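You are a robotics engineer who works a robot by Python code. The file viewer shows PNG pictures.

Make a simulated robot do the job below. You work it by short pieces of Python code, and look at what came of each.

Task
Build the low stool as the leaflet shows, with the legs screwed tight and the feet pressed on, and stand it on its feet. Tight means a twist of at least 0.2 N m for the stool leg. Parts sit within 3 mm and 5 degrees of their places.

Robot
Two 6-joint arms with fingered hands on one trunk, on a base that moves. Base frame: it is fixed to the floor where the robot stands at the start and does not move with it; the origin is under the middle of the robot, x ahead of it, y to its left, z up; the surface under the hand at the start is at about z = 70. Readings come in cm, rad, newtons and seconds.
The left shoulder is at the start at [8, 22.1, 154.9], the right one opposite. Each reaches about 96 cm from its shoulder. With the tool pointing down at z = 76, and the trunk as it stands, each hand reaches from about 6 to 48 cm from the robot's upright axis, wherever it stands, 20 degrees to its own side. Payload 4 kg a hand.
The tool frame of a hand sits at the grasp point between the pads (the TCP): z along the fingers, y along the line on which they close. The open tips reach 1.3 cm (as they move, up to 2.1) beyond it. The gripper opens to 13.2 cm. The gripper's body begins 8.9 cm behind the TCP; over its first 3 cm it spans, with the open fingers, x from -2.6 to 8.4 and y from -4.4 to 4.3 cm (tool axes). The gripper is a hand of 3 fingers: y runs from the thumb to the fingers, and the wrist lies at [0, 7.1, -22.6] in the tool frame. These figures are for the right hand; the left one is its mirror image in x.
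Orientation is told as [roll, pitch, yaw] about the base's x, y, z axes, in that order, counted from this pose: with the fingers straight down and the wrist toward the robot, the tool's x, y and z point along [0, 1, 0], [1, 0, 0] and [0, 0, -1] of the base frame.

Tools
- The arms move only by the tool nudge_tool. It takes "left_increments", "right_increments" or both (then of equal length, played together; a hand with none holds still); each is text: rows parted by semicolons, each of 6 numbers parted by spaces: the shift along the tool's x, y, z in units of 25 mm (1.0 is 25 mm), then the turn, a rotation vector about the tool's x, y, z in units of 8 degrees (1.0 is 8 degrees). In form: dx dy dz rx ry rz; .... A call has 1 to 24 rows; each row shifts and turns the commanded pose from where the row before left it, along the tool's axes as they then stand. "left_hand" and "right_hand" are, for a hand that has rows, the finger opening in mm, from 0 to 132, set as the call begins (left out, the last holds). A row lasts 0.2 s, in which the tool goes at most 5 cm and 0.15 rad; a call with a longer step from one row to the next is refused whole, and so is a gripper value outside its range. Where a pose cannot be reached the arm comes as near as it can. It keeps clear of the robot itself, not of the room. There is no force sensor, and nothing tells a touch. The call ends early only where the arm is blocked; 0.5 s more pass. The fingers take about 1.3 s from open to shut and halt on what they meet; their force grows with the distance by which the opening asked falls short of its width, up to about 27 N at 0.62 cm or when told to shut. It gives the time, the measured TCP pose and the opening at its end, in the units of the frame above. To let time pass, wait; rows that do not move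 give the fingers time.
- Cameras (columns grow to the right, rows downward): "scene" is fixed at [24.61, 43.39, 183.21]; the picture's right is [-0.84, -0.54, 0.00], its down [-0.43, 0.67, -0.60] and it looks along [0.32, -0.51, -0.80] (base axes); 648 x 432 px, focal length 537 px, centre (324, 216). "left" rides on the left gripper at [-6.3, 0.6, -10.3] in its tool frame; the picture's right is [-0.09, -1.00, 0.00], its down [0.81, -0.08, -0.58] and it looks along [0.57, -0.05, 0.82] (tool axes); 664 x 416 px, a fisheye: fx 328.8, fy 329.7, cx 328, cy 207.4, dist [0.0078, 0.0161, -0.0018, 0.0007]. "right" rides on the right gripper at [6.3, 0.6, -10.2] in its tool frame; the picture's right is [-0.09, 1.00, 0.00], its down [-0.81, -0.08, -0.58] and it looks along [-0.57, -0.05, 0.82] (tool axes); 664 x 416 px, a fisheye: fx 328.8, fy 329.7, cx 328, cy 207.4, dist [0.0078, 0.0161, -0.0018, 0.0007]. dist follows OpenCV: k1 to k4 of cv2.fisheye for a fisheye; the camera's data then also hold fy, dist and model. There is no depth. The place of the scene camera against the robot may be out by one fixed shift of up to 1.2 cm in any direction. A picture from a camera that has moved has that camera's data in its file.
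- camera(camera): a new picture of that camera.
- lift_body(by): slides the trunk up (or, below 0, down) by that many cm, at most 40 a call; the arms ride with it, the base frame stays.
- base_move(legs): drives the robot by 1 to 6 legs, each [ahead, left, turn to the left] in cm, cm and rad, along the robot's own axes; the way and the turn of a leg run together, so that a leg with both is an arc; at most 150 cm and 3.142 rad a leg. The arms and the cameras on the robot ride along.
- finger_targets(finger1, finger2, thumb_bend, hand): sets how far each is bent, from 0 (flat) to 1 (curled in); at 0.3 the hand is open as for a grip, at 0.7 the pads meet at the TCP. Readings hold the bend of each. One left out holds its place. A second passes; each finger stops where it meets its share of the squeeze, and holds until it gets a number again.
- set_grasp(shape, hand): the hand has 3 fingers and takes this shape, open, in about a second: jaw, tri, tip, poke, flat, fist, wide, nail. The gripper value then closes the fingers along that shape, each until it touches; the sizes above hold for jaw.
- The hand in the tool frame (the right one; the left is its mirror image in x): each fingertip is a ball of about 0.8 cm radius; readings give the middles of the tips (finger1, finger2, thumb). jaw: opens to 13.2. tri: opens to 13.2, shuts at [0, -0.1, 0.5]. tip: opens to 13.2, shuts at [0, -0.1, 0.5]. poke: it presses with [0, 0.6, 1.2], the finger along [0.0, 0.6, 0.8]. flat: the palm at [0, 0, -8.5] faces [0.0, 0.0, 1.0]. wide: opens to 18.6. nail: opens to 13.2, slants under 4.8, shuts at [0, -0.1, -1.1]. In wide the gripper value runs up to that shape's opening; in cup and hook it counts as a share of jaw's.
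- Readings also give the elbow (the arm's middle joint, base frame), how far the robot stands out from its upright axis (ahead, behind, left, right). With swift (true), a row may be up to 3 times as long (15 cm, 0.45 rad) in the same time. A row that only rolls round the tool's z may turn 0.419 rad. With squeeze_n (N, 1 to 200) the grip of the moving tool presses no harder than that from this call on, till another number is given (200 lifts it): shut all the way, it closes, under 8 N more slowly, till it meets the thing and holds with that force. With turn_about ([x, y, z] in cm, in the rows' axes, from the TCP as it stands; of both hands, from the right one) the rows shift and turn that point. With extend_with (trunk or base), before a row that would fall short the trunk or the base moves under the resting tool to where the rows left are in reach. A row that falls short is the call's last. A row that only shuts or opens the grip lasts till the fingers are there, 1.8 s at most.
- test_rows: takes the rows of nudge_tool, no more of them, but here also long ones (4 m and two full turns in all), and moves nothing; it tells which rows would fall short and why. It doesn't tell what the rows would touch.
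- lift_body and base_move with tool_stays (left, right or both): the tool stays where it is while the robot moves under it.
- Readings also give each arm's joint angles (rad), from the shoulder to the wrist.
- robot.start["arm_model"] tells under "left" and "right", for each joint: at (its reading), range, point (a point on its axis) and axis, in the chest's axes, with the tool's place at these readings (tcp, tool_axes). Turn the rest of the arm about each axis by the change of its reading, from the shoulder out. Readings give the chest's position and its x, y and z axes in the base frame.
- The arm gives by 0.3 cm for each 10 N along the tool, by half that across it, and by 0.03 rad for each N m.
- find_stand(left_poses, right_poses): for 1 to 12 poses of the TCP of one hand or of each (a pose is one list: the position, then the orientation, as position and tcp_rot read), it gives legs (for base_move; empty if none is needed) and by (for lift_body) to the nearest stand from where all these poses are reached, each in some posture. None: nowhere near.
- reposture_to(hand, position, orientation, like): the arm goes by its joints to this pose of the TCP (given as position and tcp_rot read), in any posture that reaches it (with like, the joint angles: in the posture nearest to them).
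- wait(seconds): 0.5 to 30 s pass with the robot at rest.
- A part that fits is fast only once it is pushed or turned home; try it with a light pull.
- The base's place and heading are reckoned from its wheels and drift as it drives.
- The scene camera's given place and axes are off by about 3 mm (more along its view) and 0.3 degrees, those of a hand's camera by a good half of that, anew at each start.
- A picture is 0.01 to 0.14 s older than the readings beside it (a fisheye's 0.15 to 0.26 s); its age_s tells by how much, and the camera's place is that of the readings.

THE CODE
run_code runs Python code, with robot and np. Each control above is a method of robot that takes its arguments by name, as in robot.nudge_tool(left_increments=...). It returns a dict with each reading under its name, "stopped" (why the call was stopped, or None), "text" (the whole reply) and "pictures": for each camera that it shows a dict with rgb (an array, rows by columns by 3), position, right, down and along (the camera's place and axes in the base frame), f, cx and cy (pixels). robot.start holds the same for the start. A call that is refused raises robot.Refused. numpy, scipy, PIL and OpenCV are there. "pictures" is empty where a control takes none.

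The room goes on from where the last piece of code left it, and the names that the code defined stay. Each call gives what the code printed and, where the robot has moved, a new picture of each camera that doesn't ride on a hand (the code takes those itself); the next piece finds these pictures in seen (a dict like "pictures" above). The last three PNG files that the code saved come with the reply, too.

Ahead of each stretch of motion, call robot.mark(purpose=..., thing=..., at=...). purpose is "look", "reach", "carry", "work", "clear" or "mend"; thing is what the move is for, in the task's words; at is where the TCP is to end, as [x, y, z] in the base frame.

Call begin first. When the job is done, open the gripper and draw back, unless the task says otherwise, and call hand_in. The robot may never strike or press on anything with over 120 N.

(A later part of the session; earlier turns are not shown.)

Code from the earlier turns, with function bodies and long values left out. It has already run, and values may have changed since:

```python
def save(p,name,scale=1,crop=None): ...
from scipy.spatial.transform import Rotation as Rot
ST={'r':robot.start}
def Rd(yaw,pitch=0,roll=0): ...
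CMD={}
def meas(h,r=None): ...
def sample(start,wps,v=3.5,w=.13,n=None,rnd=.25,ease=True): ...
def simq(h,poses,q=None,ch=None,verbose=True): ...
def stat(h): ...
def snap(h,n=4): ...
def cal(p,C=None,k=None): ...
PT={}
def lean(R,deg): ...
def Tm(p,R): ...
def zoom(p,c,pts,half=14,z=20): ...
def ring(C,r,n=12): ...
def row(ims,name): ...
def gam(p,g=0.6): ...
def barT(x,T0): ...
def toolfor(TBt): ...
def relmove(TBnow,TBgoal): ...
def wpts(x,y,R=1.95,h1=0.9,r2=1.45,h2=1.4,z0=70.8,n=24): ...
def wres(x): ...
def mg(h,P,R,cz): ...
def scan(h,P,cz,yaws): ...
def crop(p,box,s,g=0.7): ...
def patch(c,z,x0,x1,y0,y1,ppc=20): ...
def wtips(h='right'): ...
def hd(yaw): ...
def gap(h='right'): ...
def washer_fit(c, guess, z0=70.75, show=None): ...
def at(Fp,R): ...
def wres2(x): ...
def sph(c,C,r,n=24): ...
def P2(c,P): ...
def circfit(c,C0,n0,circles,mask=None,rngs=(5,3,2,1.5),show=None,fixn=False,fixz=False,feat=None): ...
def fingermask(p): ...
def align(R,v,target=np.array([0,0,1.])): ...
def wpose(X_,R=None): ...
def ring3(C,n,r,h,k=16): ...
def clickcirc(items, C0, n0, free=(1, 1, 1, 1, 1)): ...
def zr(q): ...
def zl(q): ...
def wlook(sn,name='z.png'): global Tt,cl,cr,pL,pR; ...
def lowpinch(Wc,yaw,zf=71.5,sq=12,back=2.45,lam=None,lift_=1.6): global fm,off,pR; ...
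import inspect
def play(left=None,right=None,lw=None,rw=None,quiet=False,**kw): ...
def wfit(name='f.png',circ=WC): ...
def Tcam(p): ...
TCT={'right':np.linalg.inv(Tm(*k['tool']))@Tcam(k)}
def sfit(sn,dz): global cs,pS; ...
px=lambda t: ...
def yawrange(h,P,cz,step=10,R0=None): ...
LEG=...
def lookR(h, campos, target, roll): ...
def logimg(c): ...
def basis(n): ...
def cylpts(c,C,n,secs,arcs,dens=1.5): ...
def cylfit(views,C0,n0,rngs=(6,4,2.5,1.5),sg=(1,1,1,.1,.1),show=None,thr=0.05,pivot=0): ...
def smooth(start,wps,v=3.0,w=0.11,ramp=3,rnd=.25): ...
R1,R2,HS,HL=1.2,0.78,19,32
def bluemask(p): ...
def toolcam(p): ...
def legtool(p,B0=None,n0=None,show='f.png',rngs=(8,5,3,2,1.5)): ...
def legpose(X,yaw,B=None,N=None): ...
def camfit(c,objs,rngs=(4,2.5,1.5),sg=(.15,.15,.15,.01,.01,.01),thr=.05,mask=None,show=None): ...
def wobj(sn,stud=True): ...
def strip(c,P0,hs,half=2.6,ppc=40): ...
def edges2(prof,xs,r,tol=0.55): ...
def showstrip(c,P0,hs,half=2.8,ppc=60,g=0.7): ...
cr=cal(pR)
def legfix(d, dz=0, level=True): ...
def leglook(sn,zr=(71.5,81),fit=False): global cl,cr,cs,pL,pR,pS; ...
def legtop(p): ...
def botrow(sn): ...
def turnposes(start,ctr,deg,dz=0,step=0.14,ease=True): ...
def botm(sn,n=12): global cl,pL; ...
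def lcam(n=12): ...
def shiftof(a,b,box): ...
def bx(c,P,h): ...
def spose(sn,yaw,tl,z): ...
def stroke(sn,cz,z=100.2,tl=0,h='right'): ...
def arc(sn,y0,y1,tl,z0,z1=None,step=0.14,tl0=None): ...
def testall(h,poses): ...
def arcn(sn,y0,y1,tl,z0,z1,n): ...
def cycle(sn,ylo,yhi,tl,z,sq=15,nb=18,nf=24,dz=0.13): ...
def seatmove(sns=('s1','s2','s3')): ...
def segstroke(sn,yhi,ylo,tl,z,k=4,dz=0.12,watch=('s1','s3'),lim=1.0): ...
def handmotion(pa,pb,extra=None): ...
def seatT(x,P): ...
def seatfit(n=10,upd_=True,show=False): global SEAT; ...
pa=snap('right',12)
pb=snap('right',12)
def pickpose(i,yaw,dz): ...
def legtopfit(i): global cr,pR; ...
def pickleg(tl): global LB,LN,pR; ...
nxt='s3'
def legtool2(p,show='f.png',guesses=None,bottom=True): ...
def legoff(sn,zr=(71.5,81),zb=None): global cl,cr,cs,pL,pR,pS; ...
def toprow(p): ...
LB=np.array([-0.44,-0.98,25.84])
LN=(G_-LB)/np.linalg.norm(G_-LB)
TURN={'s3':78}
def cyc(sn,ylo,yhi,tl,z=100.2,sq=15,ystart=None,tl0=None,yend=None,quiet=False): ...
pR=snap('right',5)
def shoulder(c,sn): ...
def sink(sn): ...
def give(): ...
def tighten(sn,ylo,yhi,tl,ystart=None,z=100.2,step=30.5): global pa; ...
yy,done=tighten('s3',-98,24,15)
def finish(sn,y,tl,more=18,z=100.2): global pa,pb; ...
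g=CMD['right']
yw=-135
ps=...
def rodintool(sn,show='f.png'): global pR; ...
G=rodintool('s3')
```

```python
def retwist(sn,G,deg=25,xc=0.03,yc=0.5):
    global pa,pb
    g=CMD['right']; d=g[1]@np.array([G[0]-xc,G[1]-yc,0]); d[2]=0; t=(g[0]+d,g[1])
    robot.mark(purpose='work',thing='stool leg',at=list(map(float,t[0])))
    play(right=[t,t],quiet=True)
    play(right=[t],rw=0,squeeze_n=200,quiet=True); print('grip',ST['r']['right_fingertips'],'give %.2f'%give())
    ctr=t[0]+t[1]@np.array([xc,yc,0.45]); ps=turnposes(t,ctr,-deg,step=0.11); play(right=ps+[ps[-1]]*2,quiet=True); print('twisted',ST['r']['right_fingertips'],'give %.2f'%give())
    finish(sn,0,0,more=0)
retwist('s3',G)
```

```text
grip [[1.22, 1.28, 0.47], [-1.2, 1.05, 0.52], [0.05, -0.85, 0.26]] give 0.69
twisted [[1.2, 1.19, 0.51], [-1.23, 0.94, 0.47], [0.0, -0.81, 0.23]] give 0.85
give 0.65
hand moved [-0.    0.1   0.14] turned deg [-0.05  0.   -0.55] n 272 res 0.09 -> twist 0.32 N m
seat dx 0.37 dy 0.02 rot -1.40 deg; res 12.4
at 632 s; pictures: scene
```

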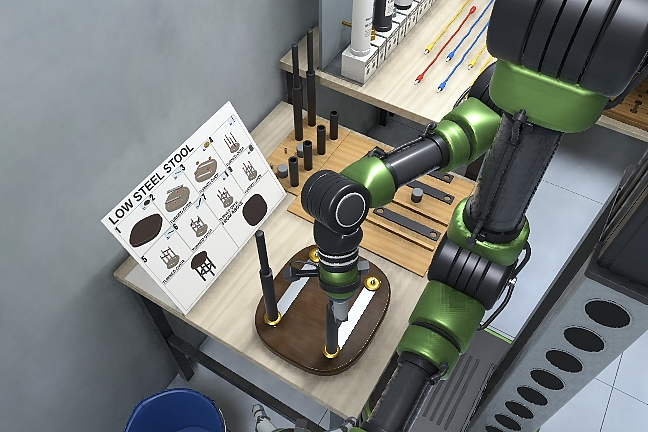

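```python
G=rodintool('s3'); retwist('s3',G,deg=35)
```

```text
rod at pads [-0.05  0.64  0.45] top [-0.16  2.18 -5.22] expected top [ 0.04  1.93 -5.23] 0.2729924577812538 [87]
grip [[1.14, 1.4, 0.52], [-1.18, 0.87, 0.44], [-0.05, -0.8, 0.4]] give 0.65
twisted [[1.24, 0.99, 0.43], [-1.21, 1.01, 0.53], [0.0, -0.95, 0.19]] give 0.74
give 0.54
hand moved [ 0.04 -0.04  0.23] turned deg [-0.07  0.21 -0.91] n 257 res 0.08 -> twist 0.53 N m
seat dx 0.38 dy 0.03 rot -1.41 deg; res 13.1
at 638 s; pictures: scene, f.png
```

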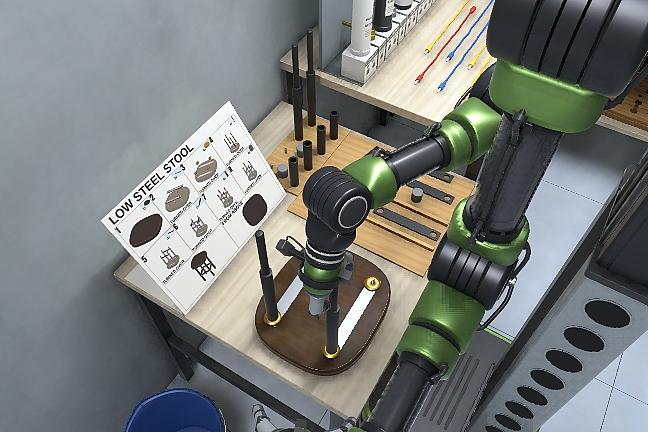

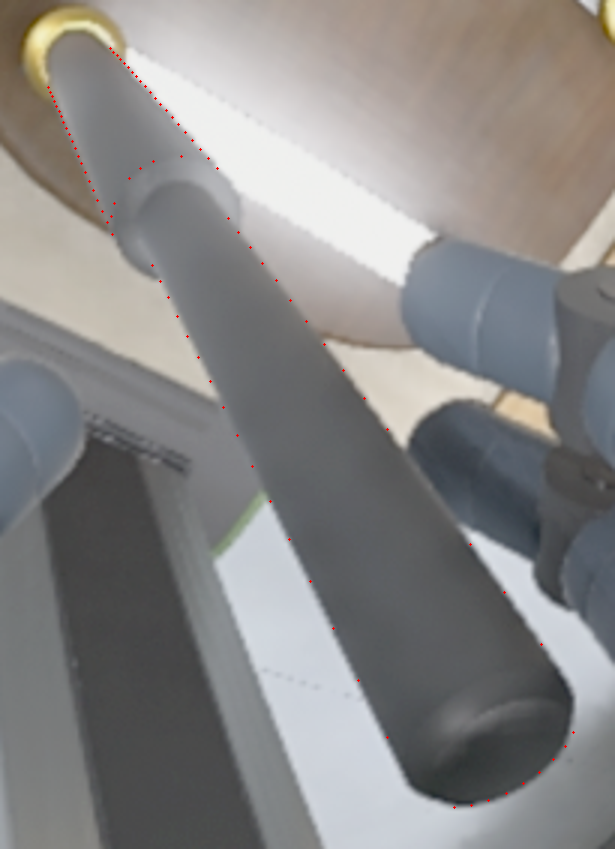

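```python
g=CMD['right']; yw=-135
ps=smooth(g,[(g[0]+[0,0,6],g[1]),(g[0]+[0,0,9.3],g[1]),(np.array([62,-17,110]),lean(Rd(-100),6)),(np.array([80,-38,109]),Rd(-125)),pickpose(2,yw,5),pickpose(2,yw,2.8)],v=4.2,w=0.135,ramp=2)
simq('right',ps); print(len(ps))
robot.mark(purpose='reach',thing='stool leg',at=[91.5,-48.7,96.8])
play(right=ps+[ps[-1]]*2,rw=40,squeeze_n=15)
tl=legtopfit(2); save(pR,'r.png',2)
```

```text
right 22 rows; err 0.00 margin (0.325, 'row', 2, 'joint', 5) max dq 0.16 q [ 0.12  0.63  0.99  0.58 -1.21  2.14]
22
right t=643.0 [ 92.36 -48.56 105.63] [  -0.23   -0.17 -134.47] w 4.09 | meas-cmd [0.82 0.1  0.08] [0.04 0.28 0.53] chest [20.27, -24.37, 158.17]
top [ 91.2  -49.15 102.66] in tool [-0.51  1.11  3.02] res 0.29 [114]
at 643 s; pictures: scene, f.png, r.png
```

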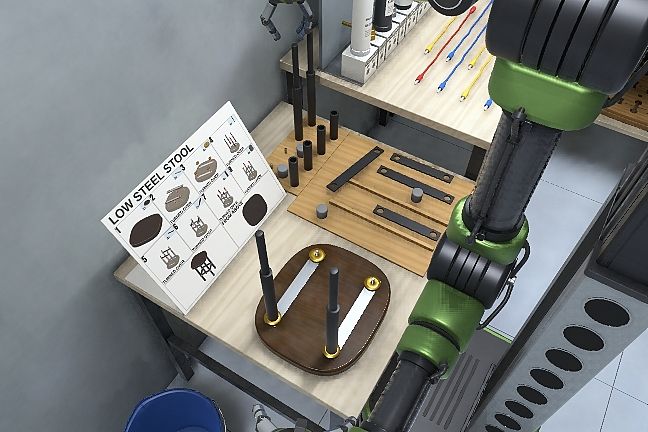

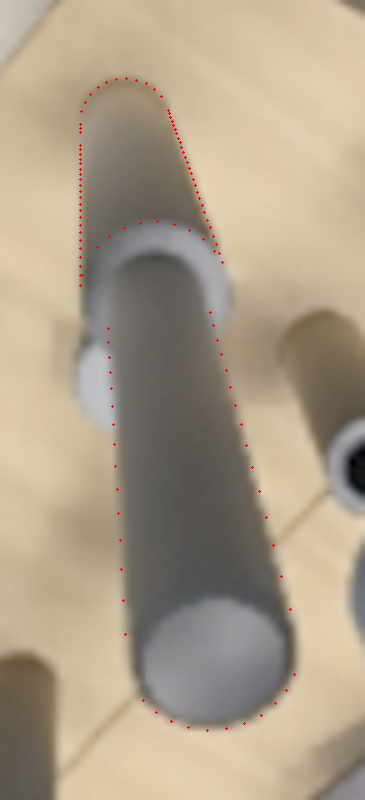

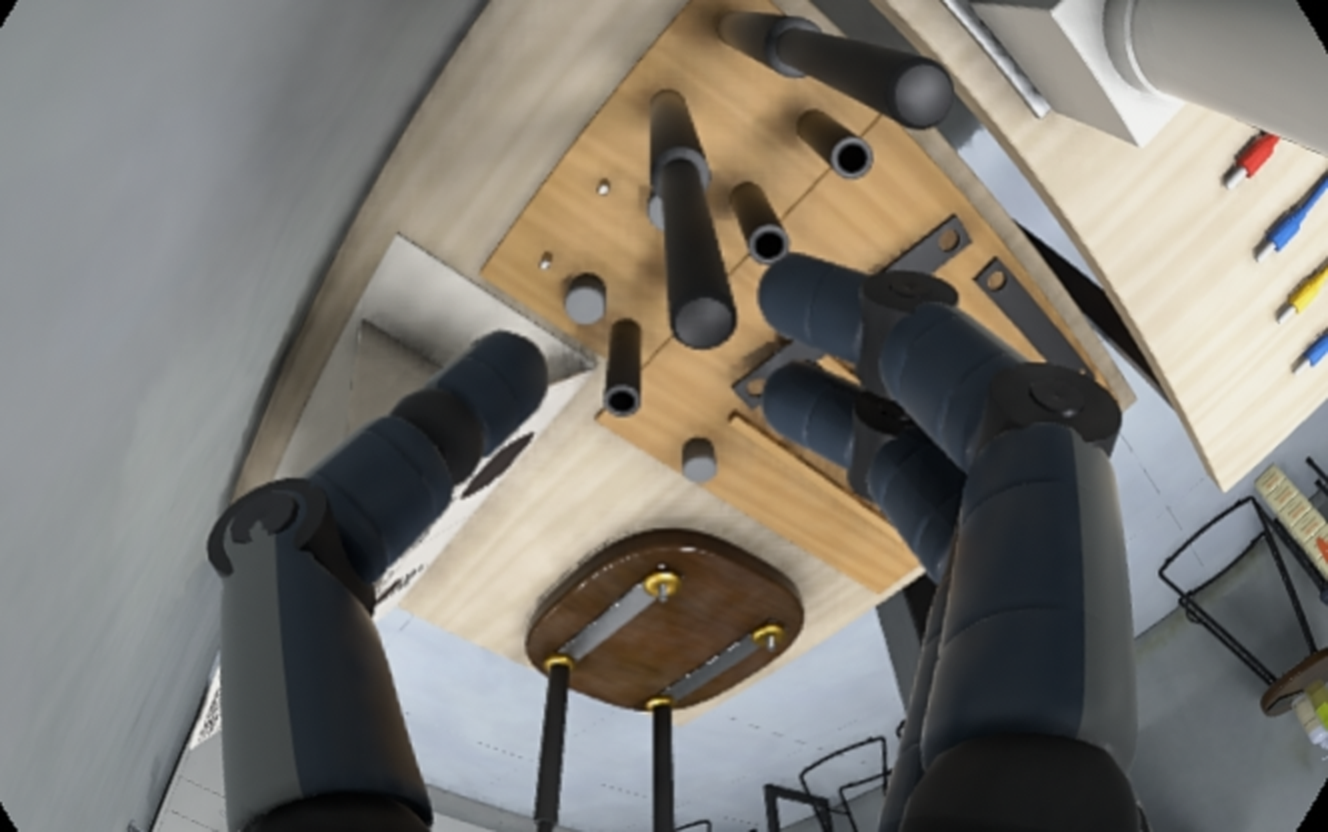

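```python
import re,ast
def _tips(h,row_):
    t=robot.test_rows(**{h+'_increments':' '.join('%.5f'%v for v in row_)})['text']
    return np.array(ast.literal_eval(re.search(r'\(base frame\): (\[\[.*?\]\])',t).group(1)))
def sync(h,verbose=True):
    L=120; A=[]
    for k in range(3):
        e=np.zeros(6); e[k]=L; A.append((_tips(h,e)-_tips(h,-e)).mean(0)/(2*L*2.5))
    U,_,Vt=np.linalg.svd(np.array(A).T); R=U@Vt
    # position: half turns about z and x cancel the fingertips' own offsets
    ps=[]
    for i in range(3):
        d=np.array([0.013,0.017,0.011])*i*np.array([1,-1,1]); S=[]
        for rv in ([0,0,0],[22.5,0,0],[0,22.5,0],[0,0,22.5]): S.append(_tips(h,np.r_[d,rv]).mean(0))
        ps.append(np.mean(S,0)-R@d*2.5)
    P=np.mean(ps,0)
    if verbose: print(h,'sync shift',P-CMD[h][0],np.degrees(Rot.from_matrix(R@CMD[h][1].T).as_rotvec()))
    CMD[h]=(P,R)
sync('right'); stat('right'); sync('left'); stat('left')
```

```text
Traceback (most recent call last):
  File "code253", line 19, in <module>
    sync('right'); stat('right'); sync('left'); stat('left')
    ~~~~^^^^^^^^^
  File "code253", line 8, in sync
    e=np.zeros(6); e[k]=L; A.append((_tips(h,e)-_tips(h,-e)).mean(0)/(2*L*2.5))
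                                     ~~~~~^^^^^
  File "code253", line 3, in _tips
    t=robot.test_rows(**{h+'_increments':' '.join('%.5f'%v for v in row_)})['text']
      ~~~~~~~~~~~~~~~^^^^^^^^^^^^^^^^^^^^^^^^^^^^^^^^^^^^^^^^^^^^^^^^^^^^^^
Refused: 120.0 is not a number from -60 to 60
at 643 s; pictures: none, as the robot has not moved
```

```python
src=inspect.getsource(sync).replace('L=120','L=60'); exec(src)
sync('right'); stat('right'); sync('left'); stat('left')
```

```text
right sync shift [0.61 0.2  0.18] [-0.04  0.18  0.49]
right t=643.0 [ 92.36 -48.56 105.63] [  -0.23   -0.17 -134.47] w 4.09 | meas-cmd [ 0.22 -0.1  -0.1 ] [0.08 0.11 0.04] chest [20.27, -24.37, 158.17]
left sync shift [-0.31  0.02 -0.2 ] [-0.14 -0.29  0.04]
left t=643.0 [40.58 23.02 95.52] [  37.07    3.38 -158.14] w 13.18 | meas-cmd [-0.07  0.09  0.07] [-0.08  0.12  0.05] chest [20.27, -24.37, 158.17]
at 643 s; pictures: scene
```

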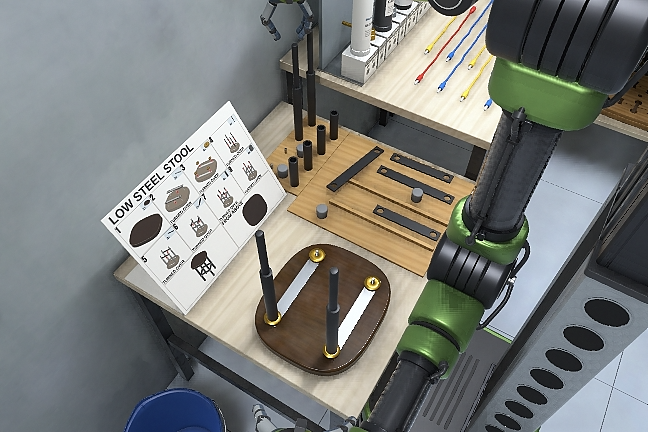

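```python
def pickleg(tl):
    global LB,LN,pR
    g=CMD['right']; d=g[1]@np.array([tl[0]-0.03,tl[1]-0.55,0])*0.95
    tgt=(g[0]+d*[1,1,0]+[0,0,96.9-g[0][2]],align(g[1],np.array([0,0,-1.])))
    ps=sample(g,[(tgt[0]+[0,0,7],tgt[1]),tgt],v=2.8)
    play(right=ps,quiet=True)
    play(right=[CMD['right']],rw=0,squeeze_n=200); print(ST['r']['right_fingertips'])
    g=CMD['right']; robot.mark(purpose='carry',thing='stool leg',at=list(map(float,np.r_[PT[nxt][:2],101])))
    ps=smooth(g,[(g[0]+[0,0,11.5],g[1])],v=2.8,ramp=2)
    play(right=ps+[ps[-1]]); print(ST['r']['right_fingertips'])
    pR=snap('right',4); LB,LN=legtool2(pR,guesses=[(x,y) for x in (-0.7,0.3) for y in (-2.5,-1.5,-0.5,0.5)])
nxt='s2'; pickleg(tl)
print(stroke('s2',158.3,z=103,tl=3),stroke('s2',158.3,tl=15),stroke('s2',158.3,tl=18))
```

```text
right t=647.3 [ 91.63 -48.47  96.9 ] [  -0.23   -0.17 -134.47] w 0.9 | meas-cmd [0.23 0.01 0.  ] [0.04 0.28 0.04] chest [20.29, -24.43, 158.28]
[[1.14, 0.79, 0.52], [-1.22, 0.87, 0.39], [-0.05, -1.06, 0.22]]
right t=649.9 [ 91.24 -48.56 108.44] [  -0.23   -0.06 -134.47] w 0.93 | meas-cmd [-0.16 -0.08  0.04] [0.12 0.2  0.04] chest [20.28, -24.42, 158.28]
[[1.14, 0.79, 0.52], [-1.22, 0.87, 0.39], [-0.05, -1.06, 0.22]]
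leg in tool: bottom [ 0.24 -1.35 26.05] tilt [-0.62  3.74] at pads [-0.04  0.33  0.45] res 0.14 [93]
[(-160, -152), (-128, -32), (116, 208), (232, 256)] [(-160, -152), (-128, -12), (96, 208), (232, 256)] [(-160, -152), (-128, -8), (92, 208), (232, 256)]
at 650 s; pictures: scene, f.png
```

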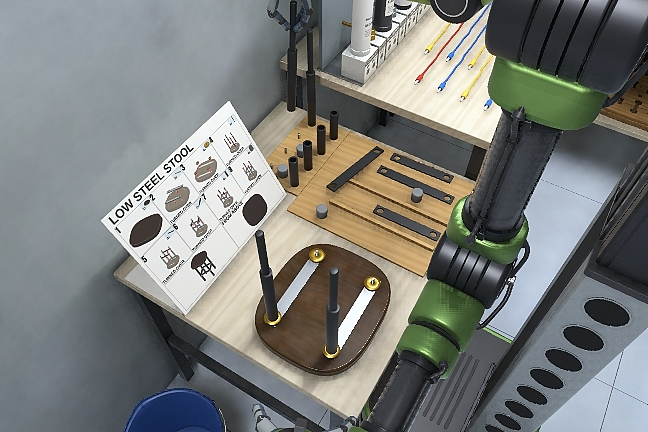

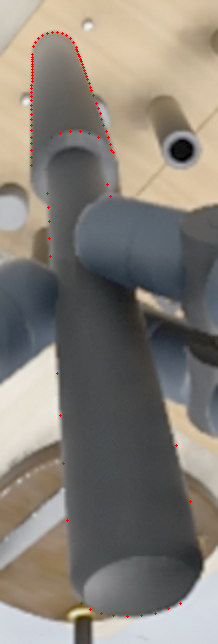

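```python
g=CMD['right']; yw=-58; pre=legpose(PT['s2']+[-0.6,-2.0,2.2],yw)
wps=[(np.array([79,-40,108.3]),align(Rd(-115),LN)),(pre[0]+[1.2,-3,3],pre[1]),pre]
ps=smooth(g,wps,v=3.2,w=0.125); simq('right',ps); print(len(ps))
play(right=ps+[ps[-1]]*3); sync('right')
def prelook(sn):
    global pR,cr,LB,LN
    pR=snap('right',10); cr=cal(pR); P=PT[sn]
    Cw,_,res,k=cylfit([(cr,None,[],[(1.9,0.4,1),(1.9,0.0,1)])],np.r_[P[:2],73.4],[0,0,1.],rngs=(3,2,1.5),sg=(1,1,.001,.0001,.0001)); print('washer-PT',Cw-P,res,k)
    LB,LN=legtool2(pR,guesses=[(LB[0]+x,LB[1]+y) for x in (-0.3,0.3) for y in (-0.5,0,0.5)],show=None)
    Tc=Tcam(pR)@np.linalg.inv(TCT['right']); Bc=(Tc@np.r_[LB,1])[:3]; print('leg-PT (camera frame)',Bc-P,'(commanded)',CMD['right'][0]+CMD['right'][1]@LB-P)
    row([zoom(gam(pR,0.8),cr,[Cw+[0,0,2.58]]+ring(Cw+[0,0,2.58],0.36,10)+ring(Cw,1.9,16)+ring(Bc,1.2,16),30,16),showstrip(lcam(10),P,(71.5,81),ppc=90)],'z.png')
    return Cw,Bc
Cw,Bc=prelook('s2')
```

```text
right 18 rows; err 0.01 margin (0.138, 'row', 14, 'joint', 4) max dq 0.10 q [-0.57  0.2   1.62  0.65 -1.78  1.74]
18
right t=654.9 [ 62.74 -17.43 104.43] [ -0.57  -3.67 -58.04] w 0.93 | meas-cmd [ 0.03 -0.04  0.16] [ 0.09 -0.   -0.06] chest [20.25, -24.25, 158.18]
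right sync shift [ 0.01 -0.02  0.03] [ 0.03 -0.    0.01]
washer-PT [-0.17 -0.4  -2.58] 0.24991877790168548 [22]
leg in tool: bottom [ 0.3  -1.5  26.08] tilt [-0.81  4.02] at pads [-0.07  0.3   0.45] res 0.28 [83]
leg-PT (camera frame) [-0.71 -1.98  2.28] (commanded) [-0.62 -1.86  2.19]
at 655 s; pictures: scene, z.png
```

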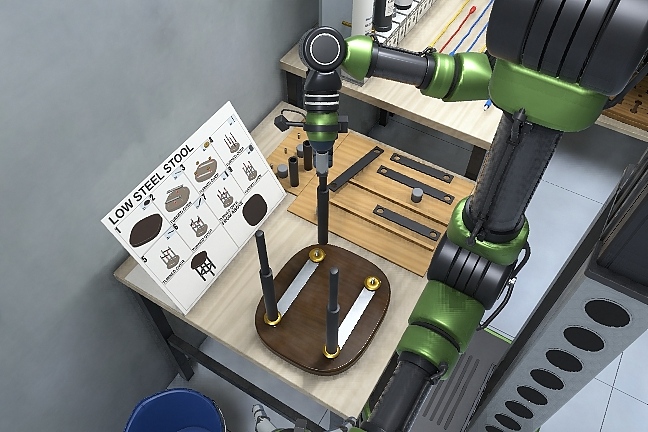

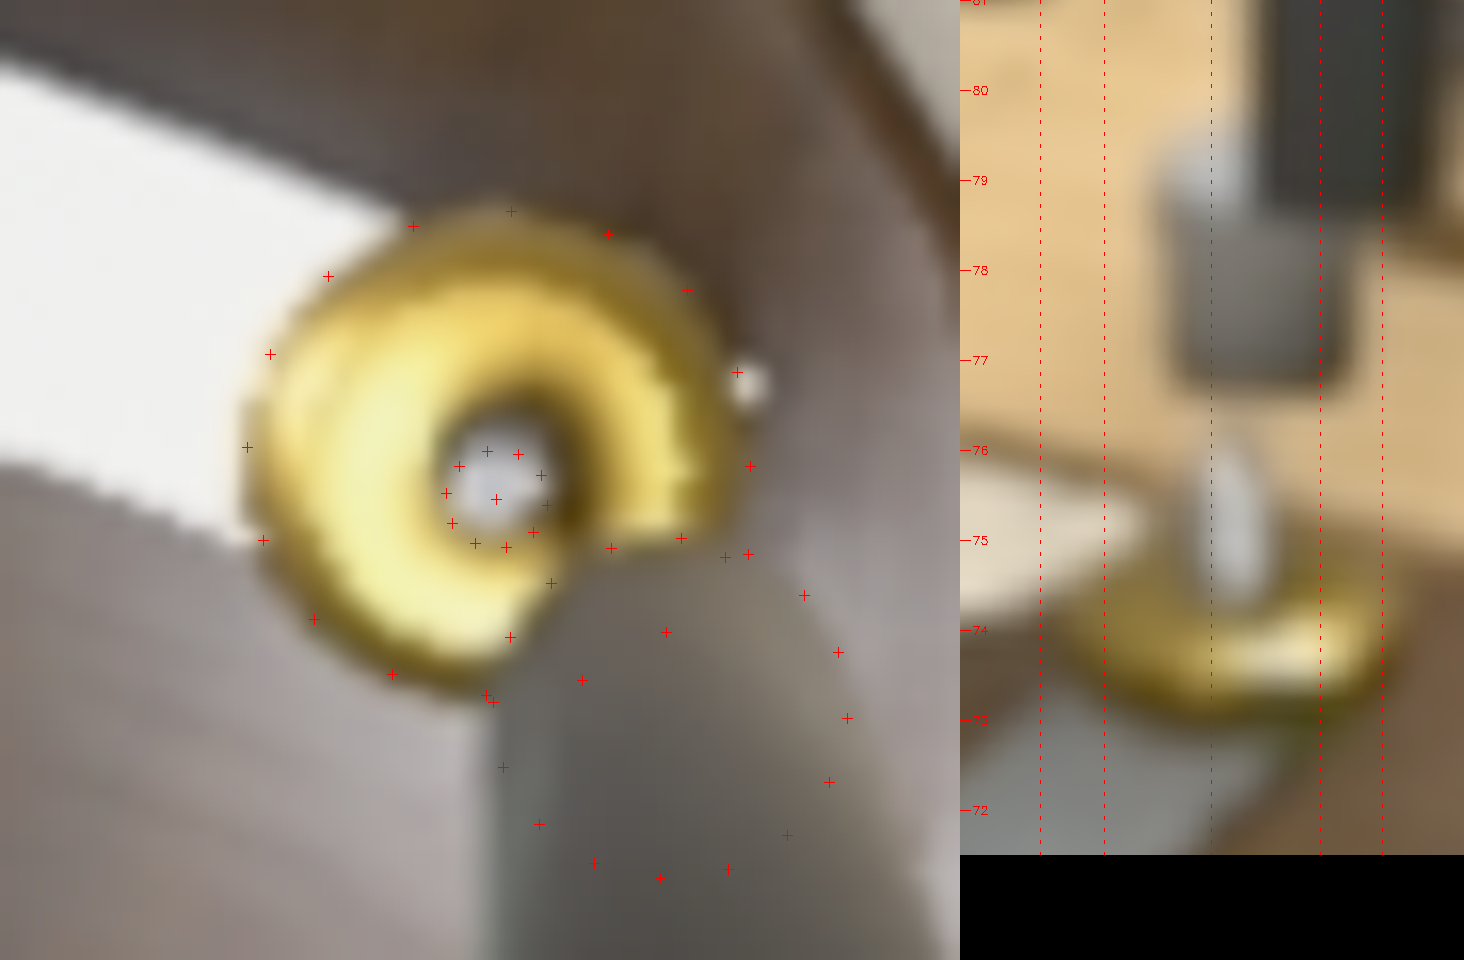

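```python
stud=Cw+[0,0,2.58]+0.14*CMD['right'][1][:,0]; d=stud-Bc; print(d)
t=legfix(d[:2],d[2]+0.3)
ps=sample(CMD['right'],[(t[0]+[0,0,0.9],t[1]),t],v=1.0); play(right=ps+[ps[-1]]*3)
d=legoff('s2'); print('wanted',(stud-Cw)[:2],'left 0.25')
```

```text
[ 0.66  1.65 -2.29]
right t=656.5 [ 63.28 -15.49 102.35] [ -0.86  -4.3  -57.98] w 0.95 | meas-cmd [-0.11  0.11  0.04] [-0.26 -0.11 -0.03] chest [20.25, -24.25, 158.17]
right cam: leg - washer [ 0.   -0.38  0.37] score 0.42 washer-PT [-0.17 -0.16]
left: leg lateral [0.32 0.25] lat [-0.87 -0.49  0.  ] right cam says 0.19
wanted [0.12 0.07] left 0.25
at 657 s; pictures: scene, z.png
```

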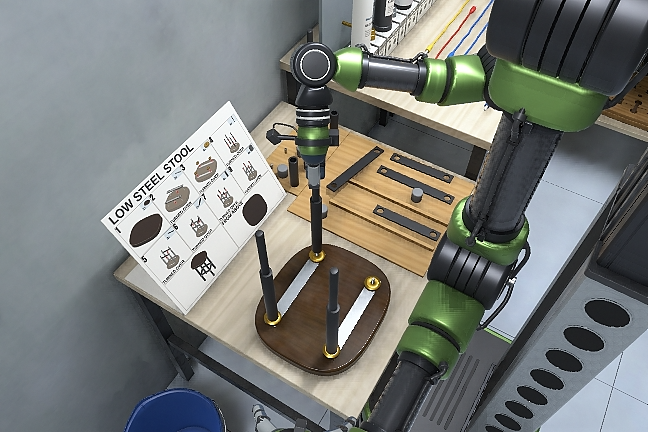

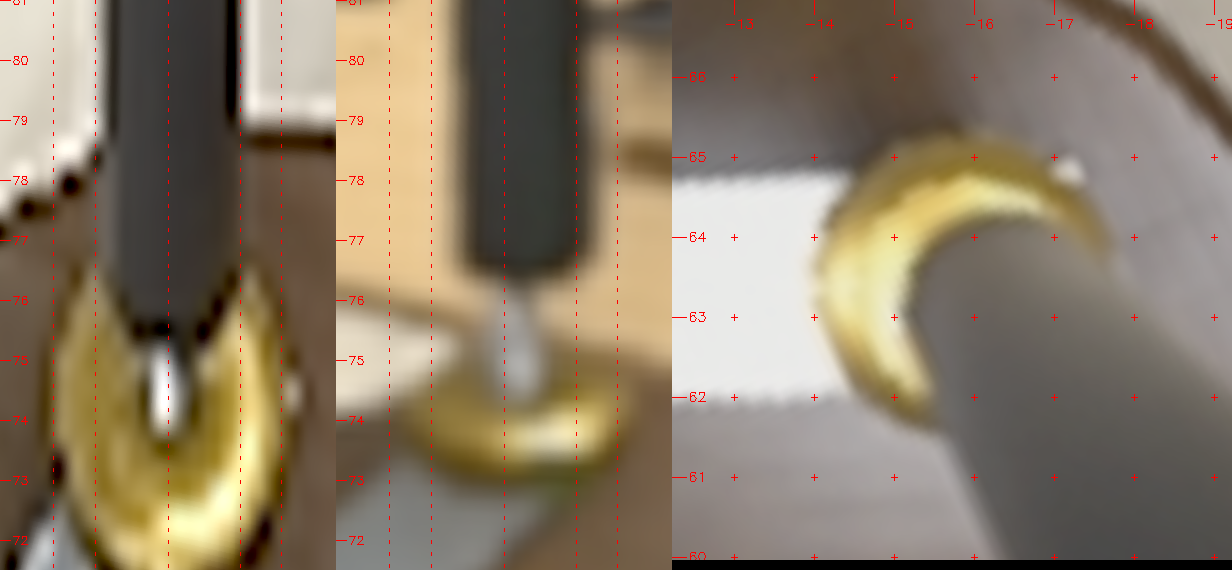

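```python
g=CMD['right']
ps=sample(g,[(g[0]+[0.02,0.25,-0.12],g[1])],n=2); play(right=ps+[ps[-1]]*3)
d=legoff('s2')
```

```text
right t=657.6 [ 63.49 -15.32 102.21] [ -0.86  -4.3  -57.98] w 0.95 | meas-cmd [0.08 0.03 0.02] [-0.26 -0.11 -0.03] chest [20.25, -24.24, 158.17]
right cam: leg - washer [0.1  0.02 0.2 ] score 0.49 washer-PT [-0.16 -0.2 ]
left: leg lateral [-0.03 -0.01] lat [-0.87 -0.49  0.  ] right cam says -0.1
at 658 s; pictures: scene, z.png
```

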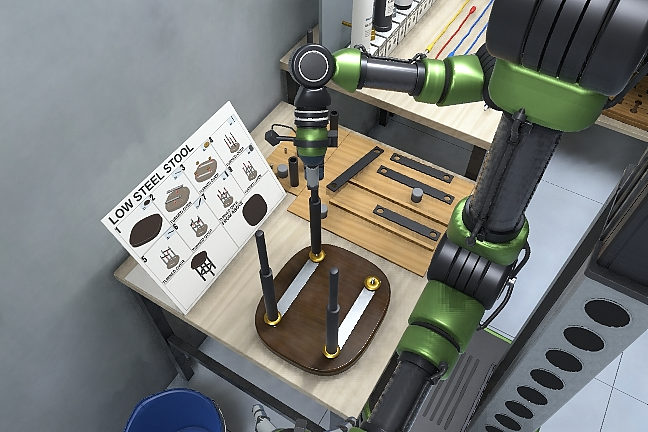

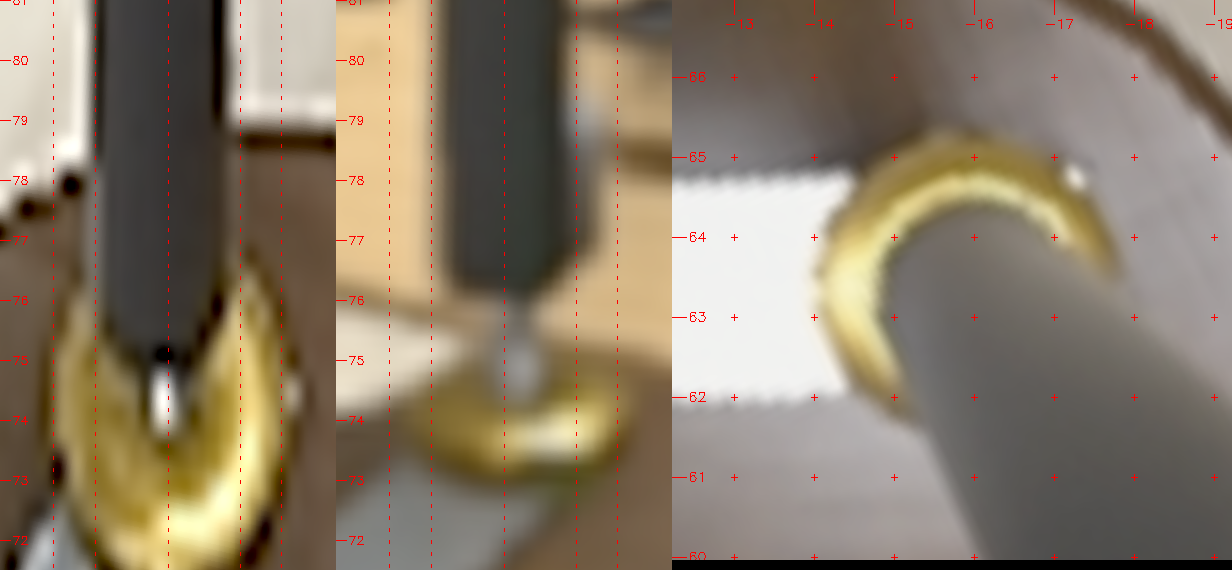

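```python
g=CMD['right']
ps=sample(g,[(g[0]+[-0.12,-0.06,-0.05],g[1])],n=2); play(right=ps+[ps[-1]]*3)
d=legoff('s2')
```

```text
right t=658.7 [ 63.26 -15.3  102.24] [ -0.86  -4.3  -57.98] w 0.83 | meas-cmd [-0.03  0.11  0.1 ] [-0.26 -0.11 -0.03] chest [20.25, -24.24, 158.17]
right cam: leg - washer [ 0.34 -0.68  0.11] score 0.40 washer-PT [-0.13 -0.35]
left: leg lateral [0.23 0.19] lat [-0.87 -0.49  0.  ] right cam says 0.04
at 659 s; pictures: scene, z.png
```

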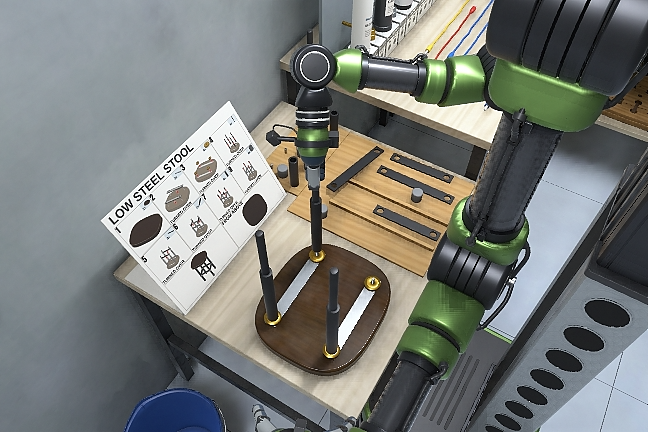

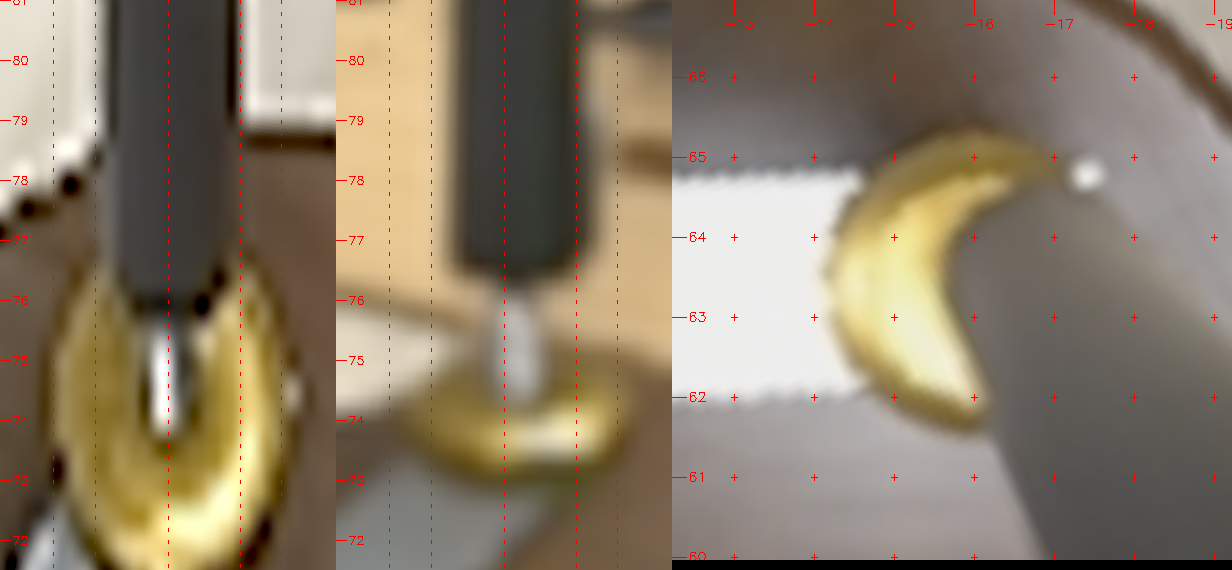

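```python
LB=LB+[0,0.73,0]; G_=np.array([-0.05,0.33,0.45]); LN=(G_-LB)/np.linalg.norm(G_-LB)
t=legfix(-0.72*CMD['right'][1][:2,1]); print(t[0]-CMD['right'][0])
ps=sample(CMD['right'],[t],n=2); play(right=ps+[ps[-1]]*3)
d=legoff('s2'); print(d@CMD['right'][1])
```

```text
[-0.02 -0.01  0.02]
right t=659.8 [ 63.32 -15.51 102.15] [ -0.8   -2.64 -57.98] w 0.81 | meas-cmd [ 0.05 -0.09 -0.01] [-0.17 -0.07 -0.03] chest [20.25, -24.24, 158.17]
right cam: leg - washer [-0.04 -0.34  0.11] score 0.43 washer-PT [-0.16 -0.08]
left: leg lateral [0.33 0.25] lat [-0.87 -0.49  0.  ] right cam says 0.2
[-0.22  0.27 -0.09]
at 660 s; pictures: scene, z.png
```

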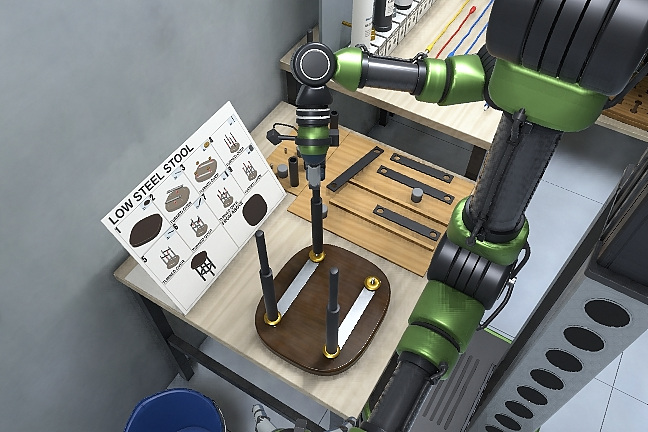

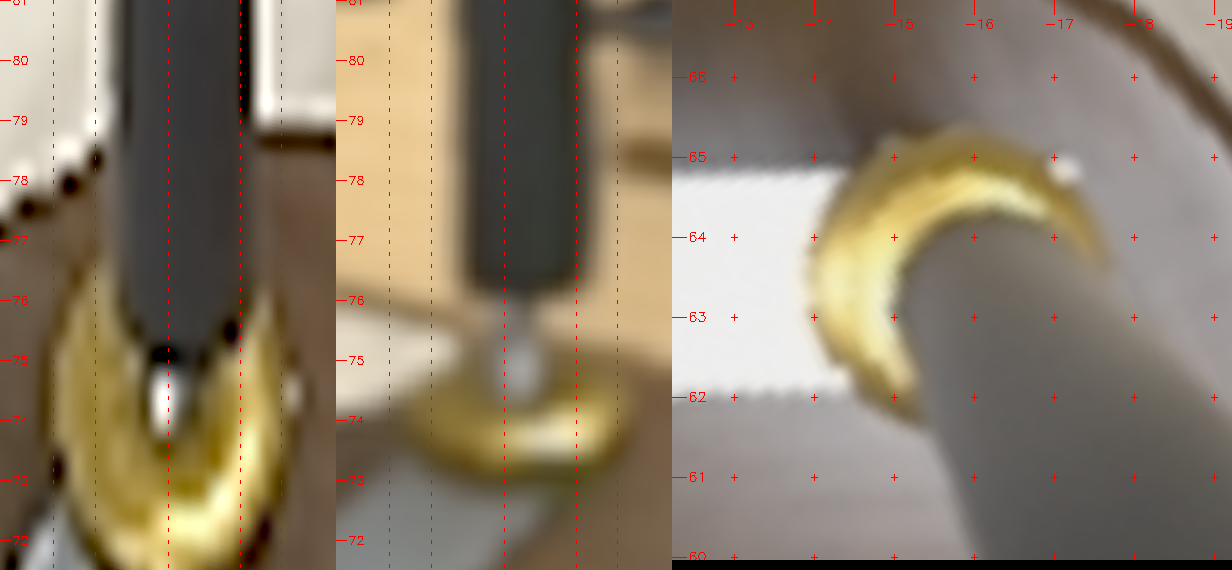

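```python
g=CMD['right']
ps=[(g[0]+[0.06,0.10,0],g[1])]*2; ps+=sample(ps[-1],[(g[0]+[0.06,0.10,-0.65],g[1])],n=4); play(right=ps+[ps[-1]]*2)
d=legoff('s2')
```

```text
right t=661.5 [ 63.26 -15.45 101.51] [ -0.92  -2.64 -58.1 ] w 0.84 | meas-cmd [-0.07 -0.13  0.  ] [-0.23  0.03 -0.15] chest [20.26, -24.25, 158.17]
right cam: leg - washer [-0.28 -0.62 -0.45] score 0.41 washer-PT [-0.24  0.12]
left: leg lateral [0.24 0.22] lat [-0.87 -0.49  0.  ] right cam says 0.55
at 662 s; pictures: scene, z.png
```

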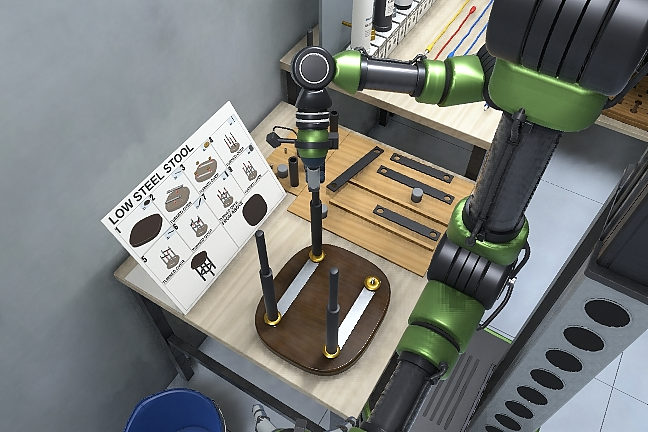

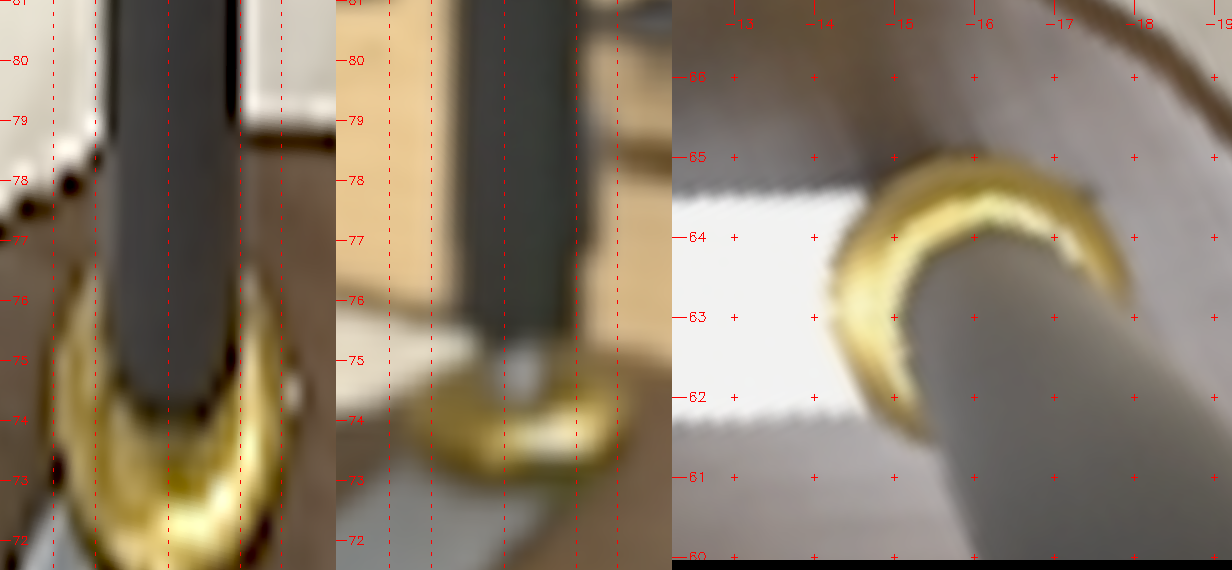

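```python
g=CMD['right']; robot.mark(purpose='work',thing='stool leg',at=list(map(float,g[0]+[0,0,-0.7])))
ps=sample(g,[(g[0]+[0,0,-0.8],g[1])],n=3); play(right=ps+[ps[-1]])
REF=lcam(12); g=CMD['right']; ctr=g[0]+g[1]@G_; print(ctr-PT['s2'])
play(right=turnposes(g,ctr,-68,dz=0.0)); TURN['s2']=68
GP=np.array([0.0,0.5,0.45])
def standat(sn):
    # leg's axis in commanded coordinates from the open hand's picture
    G=rodintool(sn); w=CMD['right'][0]+CMD['right'][1]@G; print('axis - PT',(w-PT[sn])[:2]); return w[:2]
play(right=[(CMD['right'][0]+[0,0,0.2],CMD['right'][1])]*2,rw=30,quiet=True)
a1=standat('s2'); PT['s2'][:2]=a1
play(right=arc('s2',-126,-14,15,100.2,step=0.3,tl0=3)+[spose('s2',-14,15,100.2)],swift=True)
a2=standat('s2')
```

```text
right t=662.5 [ 63.34 -15.43 100.91] [ -0.92  -2.64 -58.1 ] w 0.82 | meas-cmd [ 0.01 -0.11  0.2 ] [-0.23  0.03 -0.15] chest [20.05, -24.5, 158.31]
[ 0.01  0.07 24.29]
right t=665.1 [ 63.68 -15.5  100.88] [  -0.57   -2.46 -125.65] w 0.81 | meas-cmd [-0.04 -0.1   0.17] [-0.13 -0.16  0.32] chest [20.01, -24.52, 158.3]
rod at pads [-0.    0.48  0.45] top [-0.16  0.69 -5.12] expected top [ 0.03  0.62 -5.48] 0.43148611502266354 [62]
axis - PT [-0.04 -0.08]
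right t=668.5 [ 62.82 -15.76 100.53] [  0.11 -15.07 -13.92] w 3.01 | meas-cmd [-0.02 -0.11  0.02] [ 0.09 -0.09  0.11] chest [20.06, -24.29, 158.23]
rod at pads [0.03 0.51 0.45] top [-0.03  2.26 -5.96] expected top [ 0.12  2.1  -5.51] 0.22905559569132122 [84]
axis - PT [0.01 0.02]
at 669 s; pictures: scene, f.png
```

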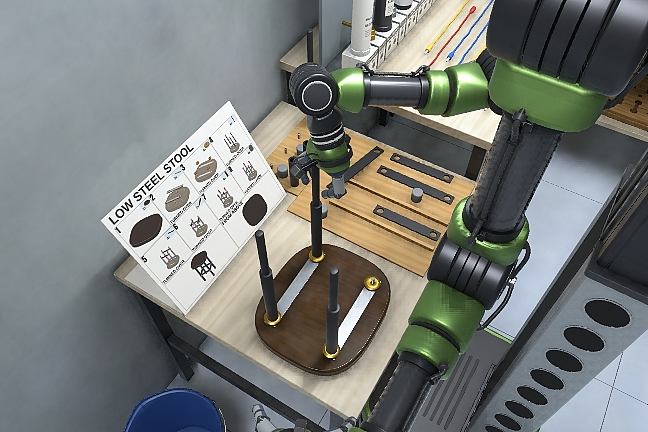

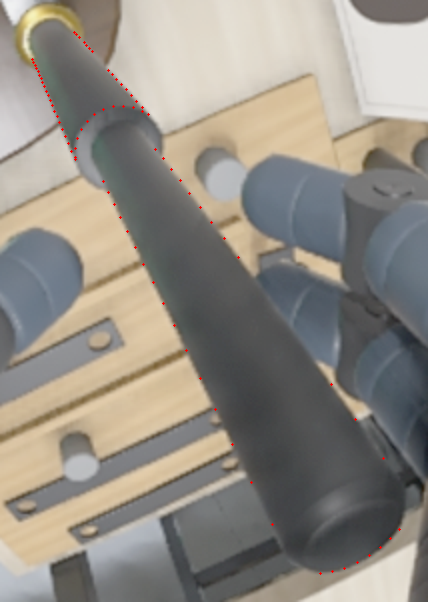

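```python
def fwd(sn,yhi,ylo,tl,z=100.2,sq=15):
    nf=int(np.ceil(np.radians(yhi-ylo)/0.28))+2
    play(right=[CMD['right']]*3+arcn(sn,yhi,ylo,tl,z,z-0.05,nf),rw=0,squeeze_n=sq,swift=True,quiet=True)
    TURN[sn]+=yhi-ylo; t=np.array(ST['r']['right_fingertips']); a=t[0,1]-t[1,1]
    print('turned',TURN[sn],'t %.0f'%ST['r']['clock'],'f1-f2 %.2f'%a,'give %.2f'%give(),np.round(meas('right')[0]-CMD['right'][0],2)); return a
def bwd(sn,ylo,yhi,tl,z=100.2):
    nb=int(np.ceil(np.radians(abs(yhi-ylo))/0.36))+2
    play(right=[CMD['right']]+arcn(sn,ylo,yhi,tl,z,z,nb),rw=28,swift=True,quiet=True)
def run(sn,ylo,yhi,tl,n,first=False):
    for i in range(n):
        if not(first and i==0): bwd(sn,ylo,yhi,tl)
        if not ST['ok']: return False
        a=fwd(sn,yhi,ylo,tl); GP[0]=np.clip(GP[0]-0.05*np.clip(a,-1.2,1.2),-0.2,0.2)
        if not ST['ok'] or give()>0.6: return False
    return True
ok=run('s2',-126,-14,15,6,first=True); sink('s2'); seatfit(4,upd_=False); print(GP); sync('right')
```

```text
turned 180 t 673 f1-f2 0.37 give -0.31 [-0.2   0.02  0.11]
turned 292 t 680 f1-f2 0.24 give -0.07 [-0.15  0.04 -0.08]
turned 404 t 687 f1-f2 0.07 give -0.42 [-0.03 -0.07  0.11]
turned 516 t 695 f1-f2 -0.08 give -0.45 [0.08 0.04 0.09]
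turned 628 t 702 f1-f2 -0.86 give 0.08 [ 0.03 -0.19  0.09]
turned 740 t 710 f1-f2 -0.12 give -0.28 [ 0.11 -0.02  0.1 ]
shoulder -0.24
seat dx 0.40 dy 0.03 rot -1.54 deg; res 8.8
[0.02 0.5  0.45]
right sync shift [ 0.14 -0.04  0.19] [-0.02 -0.01 -0.11]
at 710 s; pictures: scene
```

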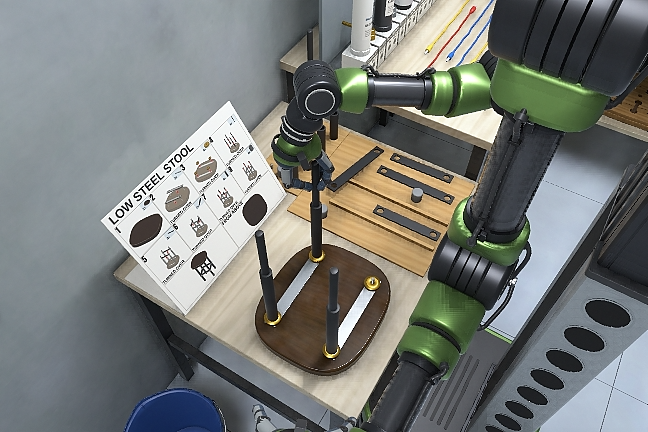

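```python
exec(inspect.getsource(fwd).replace("[CMD['right']]*3","[CMD['right']]"))
ok=run('s2',-126,-14,15,3); sync('right')
ok=ok and run('s2',-126,-14,15,3); sink('s2'); seatfit(4,upd_=False); print(GP); sync('right')
```

```text
turned 852 t 716 f1-f2 0.05 give -0.14 [-0.03 -0.01  0.07]
turned 964 t 724 f1-f2 -0.20 give -0.09 [0.05 0.13 0.02]
turned 1076 t 731 f1-f2 0.05 give 0.06 [-0.04  0.11 -0.03]
right sync shift [ 0.01  0.01 -0.01] [-0.01  0.01 -0.03]
turned 1188 t 738 f1-f2 0.24 give -0.14 [ 0.01  0.11 -0.08]
turned 1300 t 744 f1-f2 0.20 give 0.05 [-0.06  0.08 -0.19]
turned 1412 t 751 f1-f2 0.44 give -0.37 [-0.14  0.14 -0.13]
shoulder -0.49
seat dx 0.40 dy 0.03 rot -1.55 deg; res 8.7
[-0.02  0.5   0.45]
right sync shift [ 0.03 -0.07 -0.  ] [-0.01  0.01 -0.04]
at 751 s; pictures: scene
```

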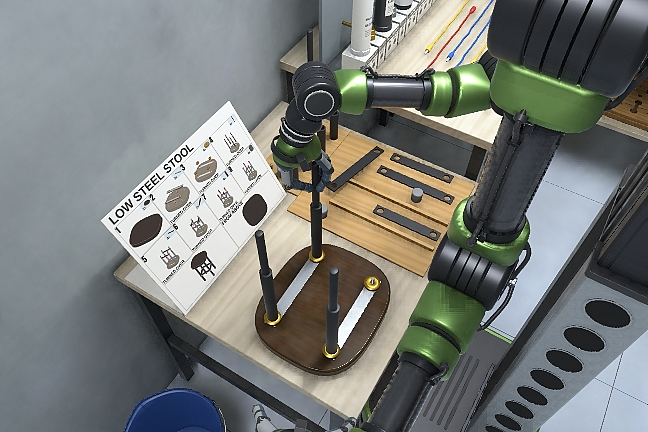

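```python
def tight2(sn,ylo,yhi,tl,ystart=None,z=100.2,k=3,yend=None):
    global pa,pb
    y0=ylo if ystart is None else ystart; yend=ylo if yend is None else yend
    bwd(sn,y0,yhi,tl)
    play(right=[CMD['right']],rw=0,squeeze_n=200,quiet=True); t=np.array(ST['r']['right_fingertips']); print('grip f1-f2 %.2f'%(t[0,1]-t[1,1]),'give %.2f'%give()); s0=seatfit(3,upd_=False); ys_=np.linspace(yhi,yend,k+1)
    for i in range(k):
        ps=arcn(sn,ys_[i],ys_[i+1],tl,z,z,6); play(right=ps+[ps[-1]],swift=True,quiet=True); TURN[sn]+=ys_[i]-ys_[i+1]; y=ys_[i+1]
        t=np.array(ST['r']['right_fingertips']); a=t[0,1]-t[1,1]; print('yaw %.0f turned %.0f'%(y,TURN[sn]),'give %.2f'%give(),'f1-f2 %.2f'%a,end=' '); s=seatfit(3,upd_=False)
        if give()>0.65 or a<-1.0 or abs(s[2]-s0[2])>0.012 or np.hypot(*(s-s0)[:2])>0.25: break
    pa=snap('right',10); play(right=[CMD['right']]*2,rw=30,quiet=True); pb=snap('right',10); x=handmotion(pa,pb); return y,-x[5]/0.03
yy,tq=tight2('s2',-126,-14,15)
```

```text
grip f1-f2 0.27 give 0.12
seat dx 0.40 dy 0.03 rot -1.54 deg; res 8.7
yaw -51 turned 1449 give -0.06 f1-f2 0.27 seat dx 0.40 dy 0.03 rot -1.53 deg; res 8.7
yaw -89 turned 1487 give 0.10 f1-f2 0.27 seat dx 0.40 dy 0.03 rot -1.54 deg; res 8.7
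yaw -126 turned 1524 give -0.17 f1-f2 0.27 seat dx 0.41 dy 0.03 rot -1.51 deg; res 8.7
hand moved [ 0.27 -0.09  0.2 ] turned deg [-0.18 -0.37 -0.7 ] n 210 res 0.17 -> twist 0.41 N m
at 764 s; pictures: scene
```

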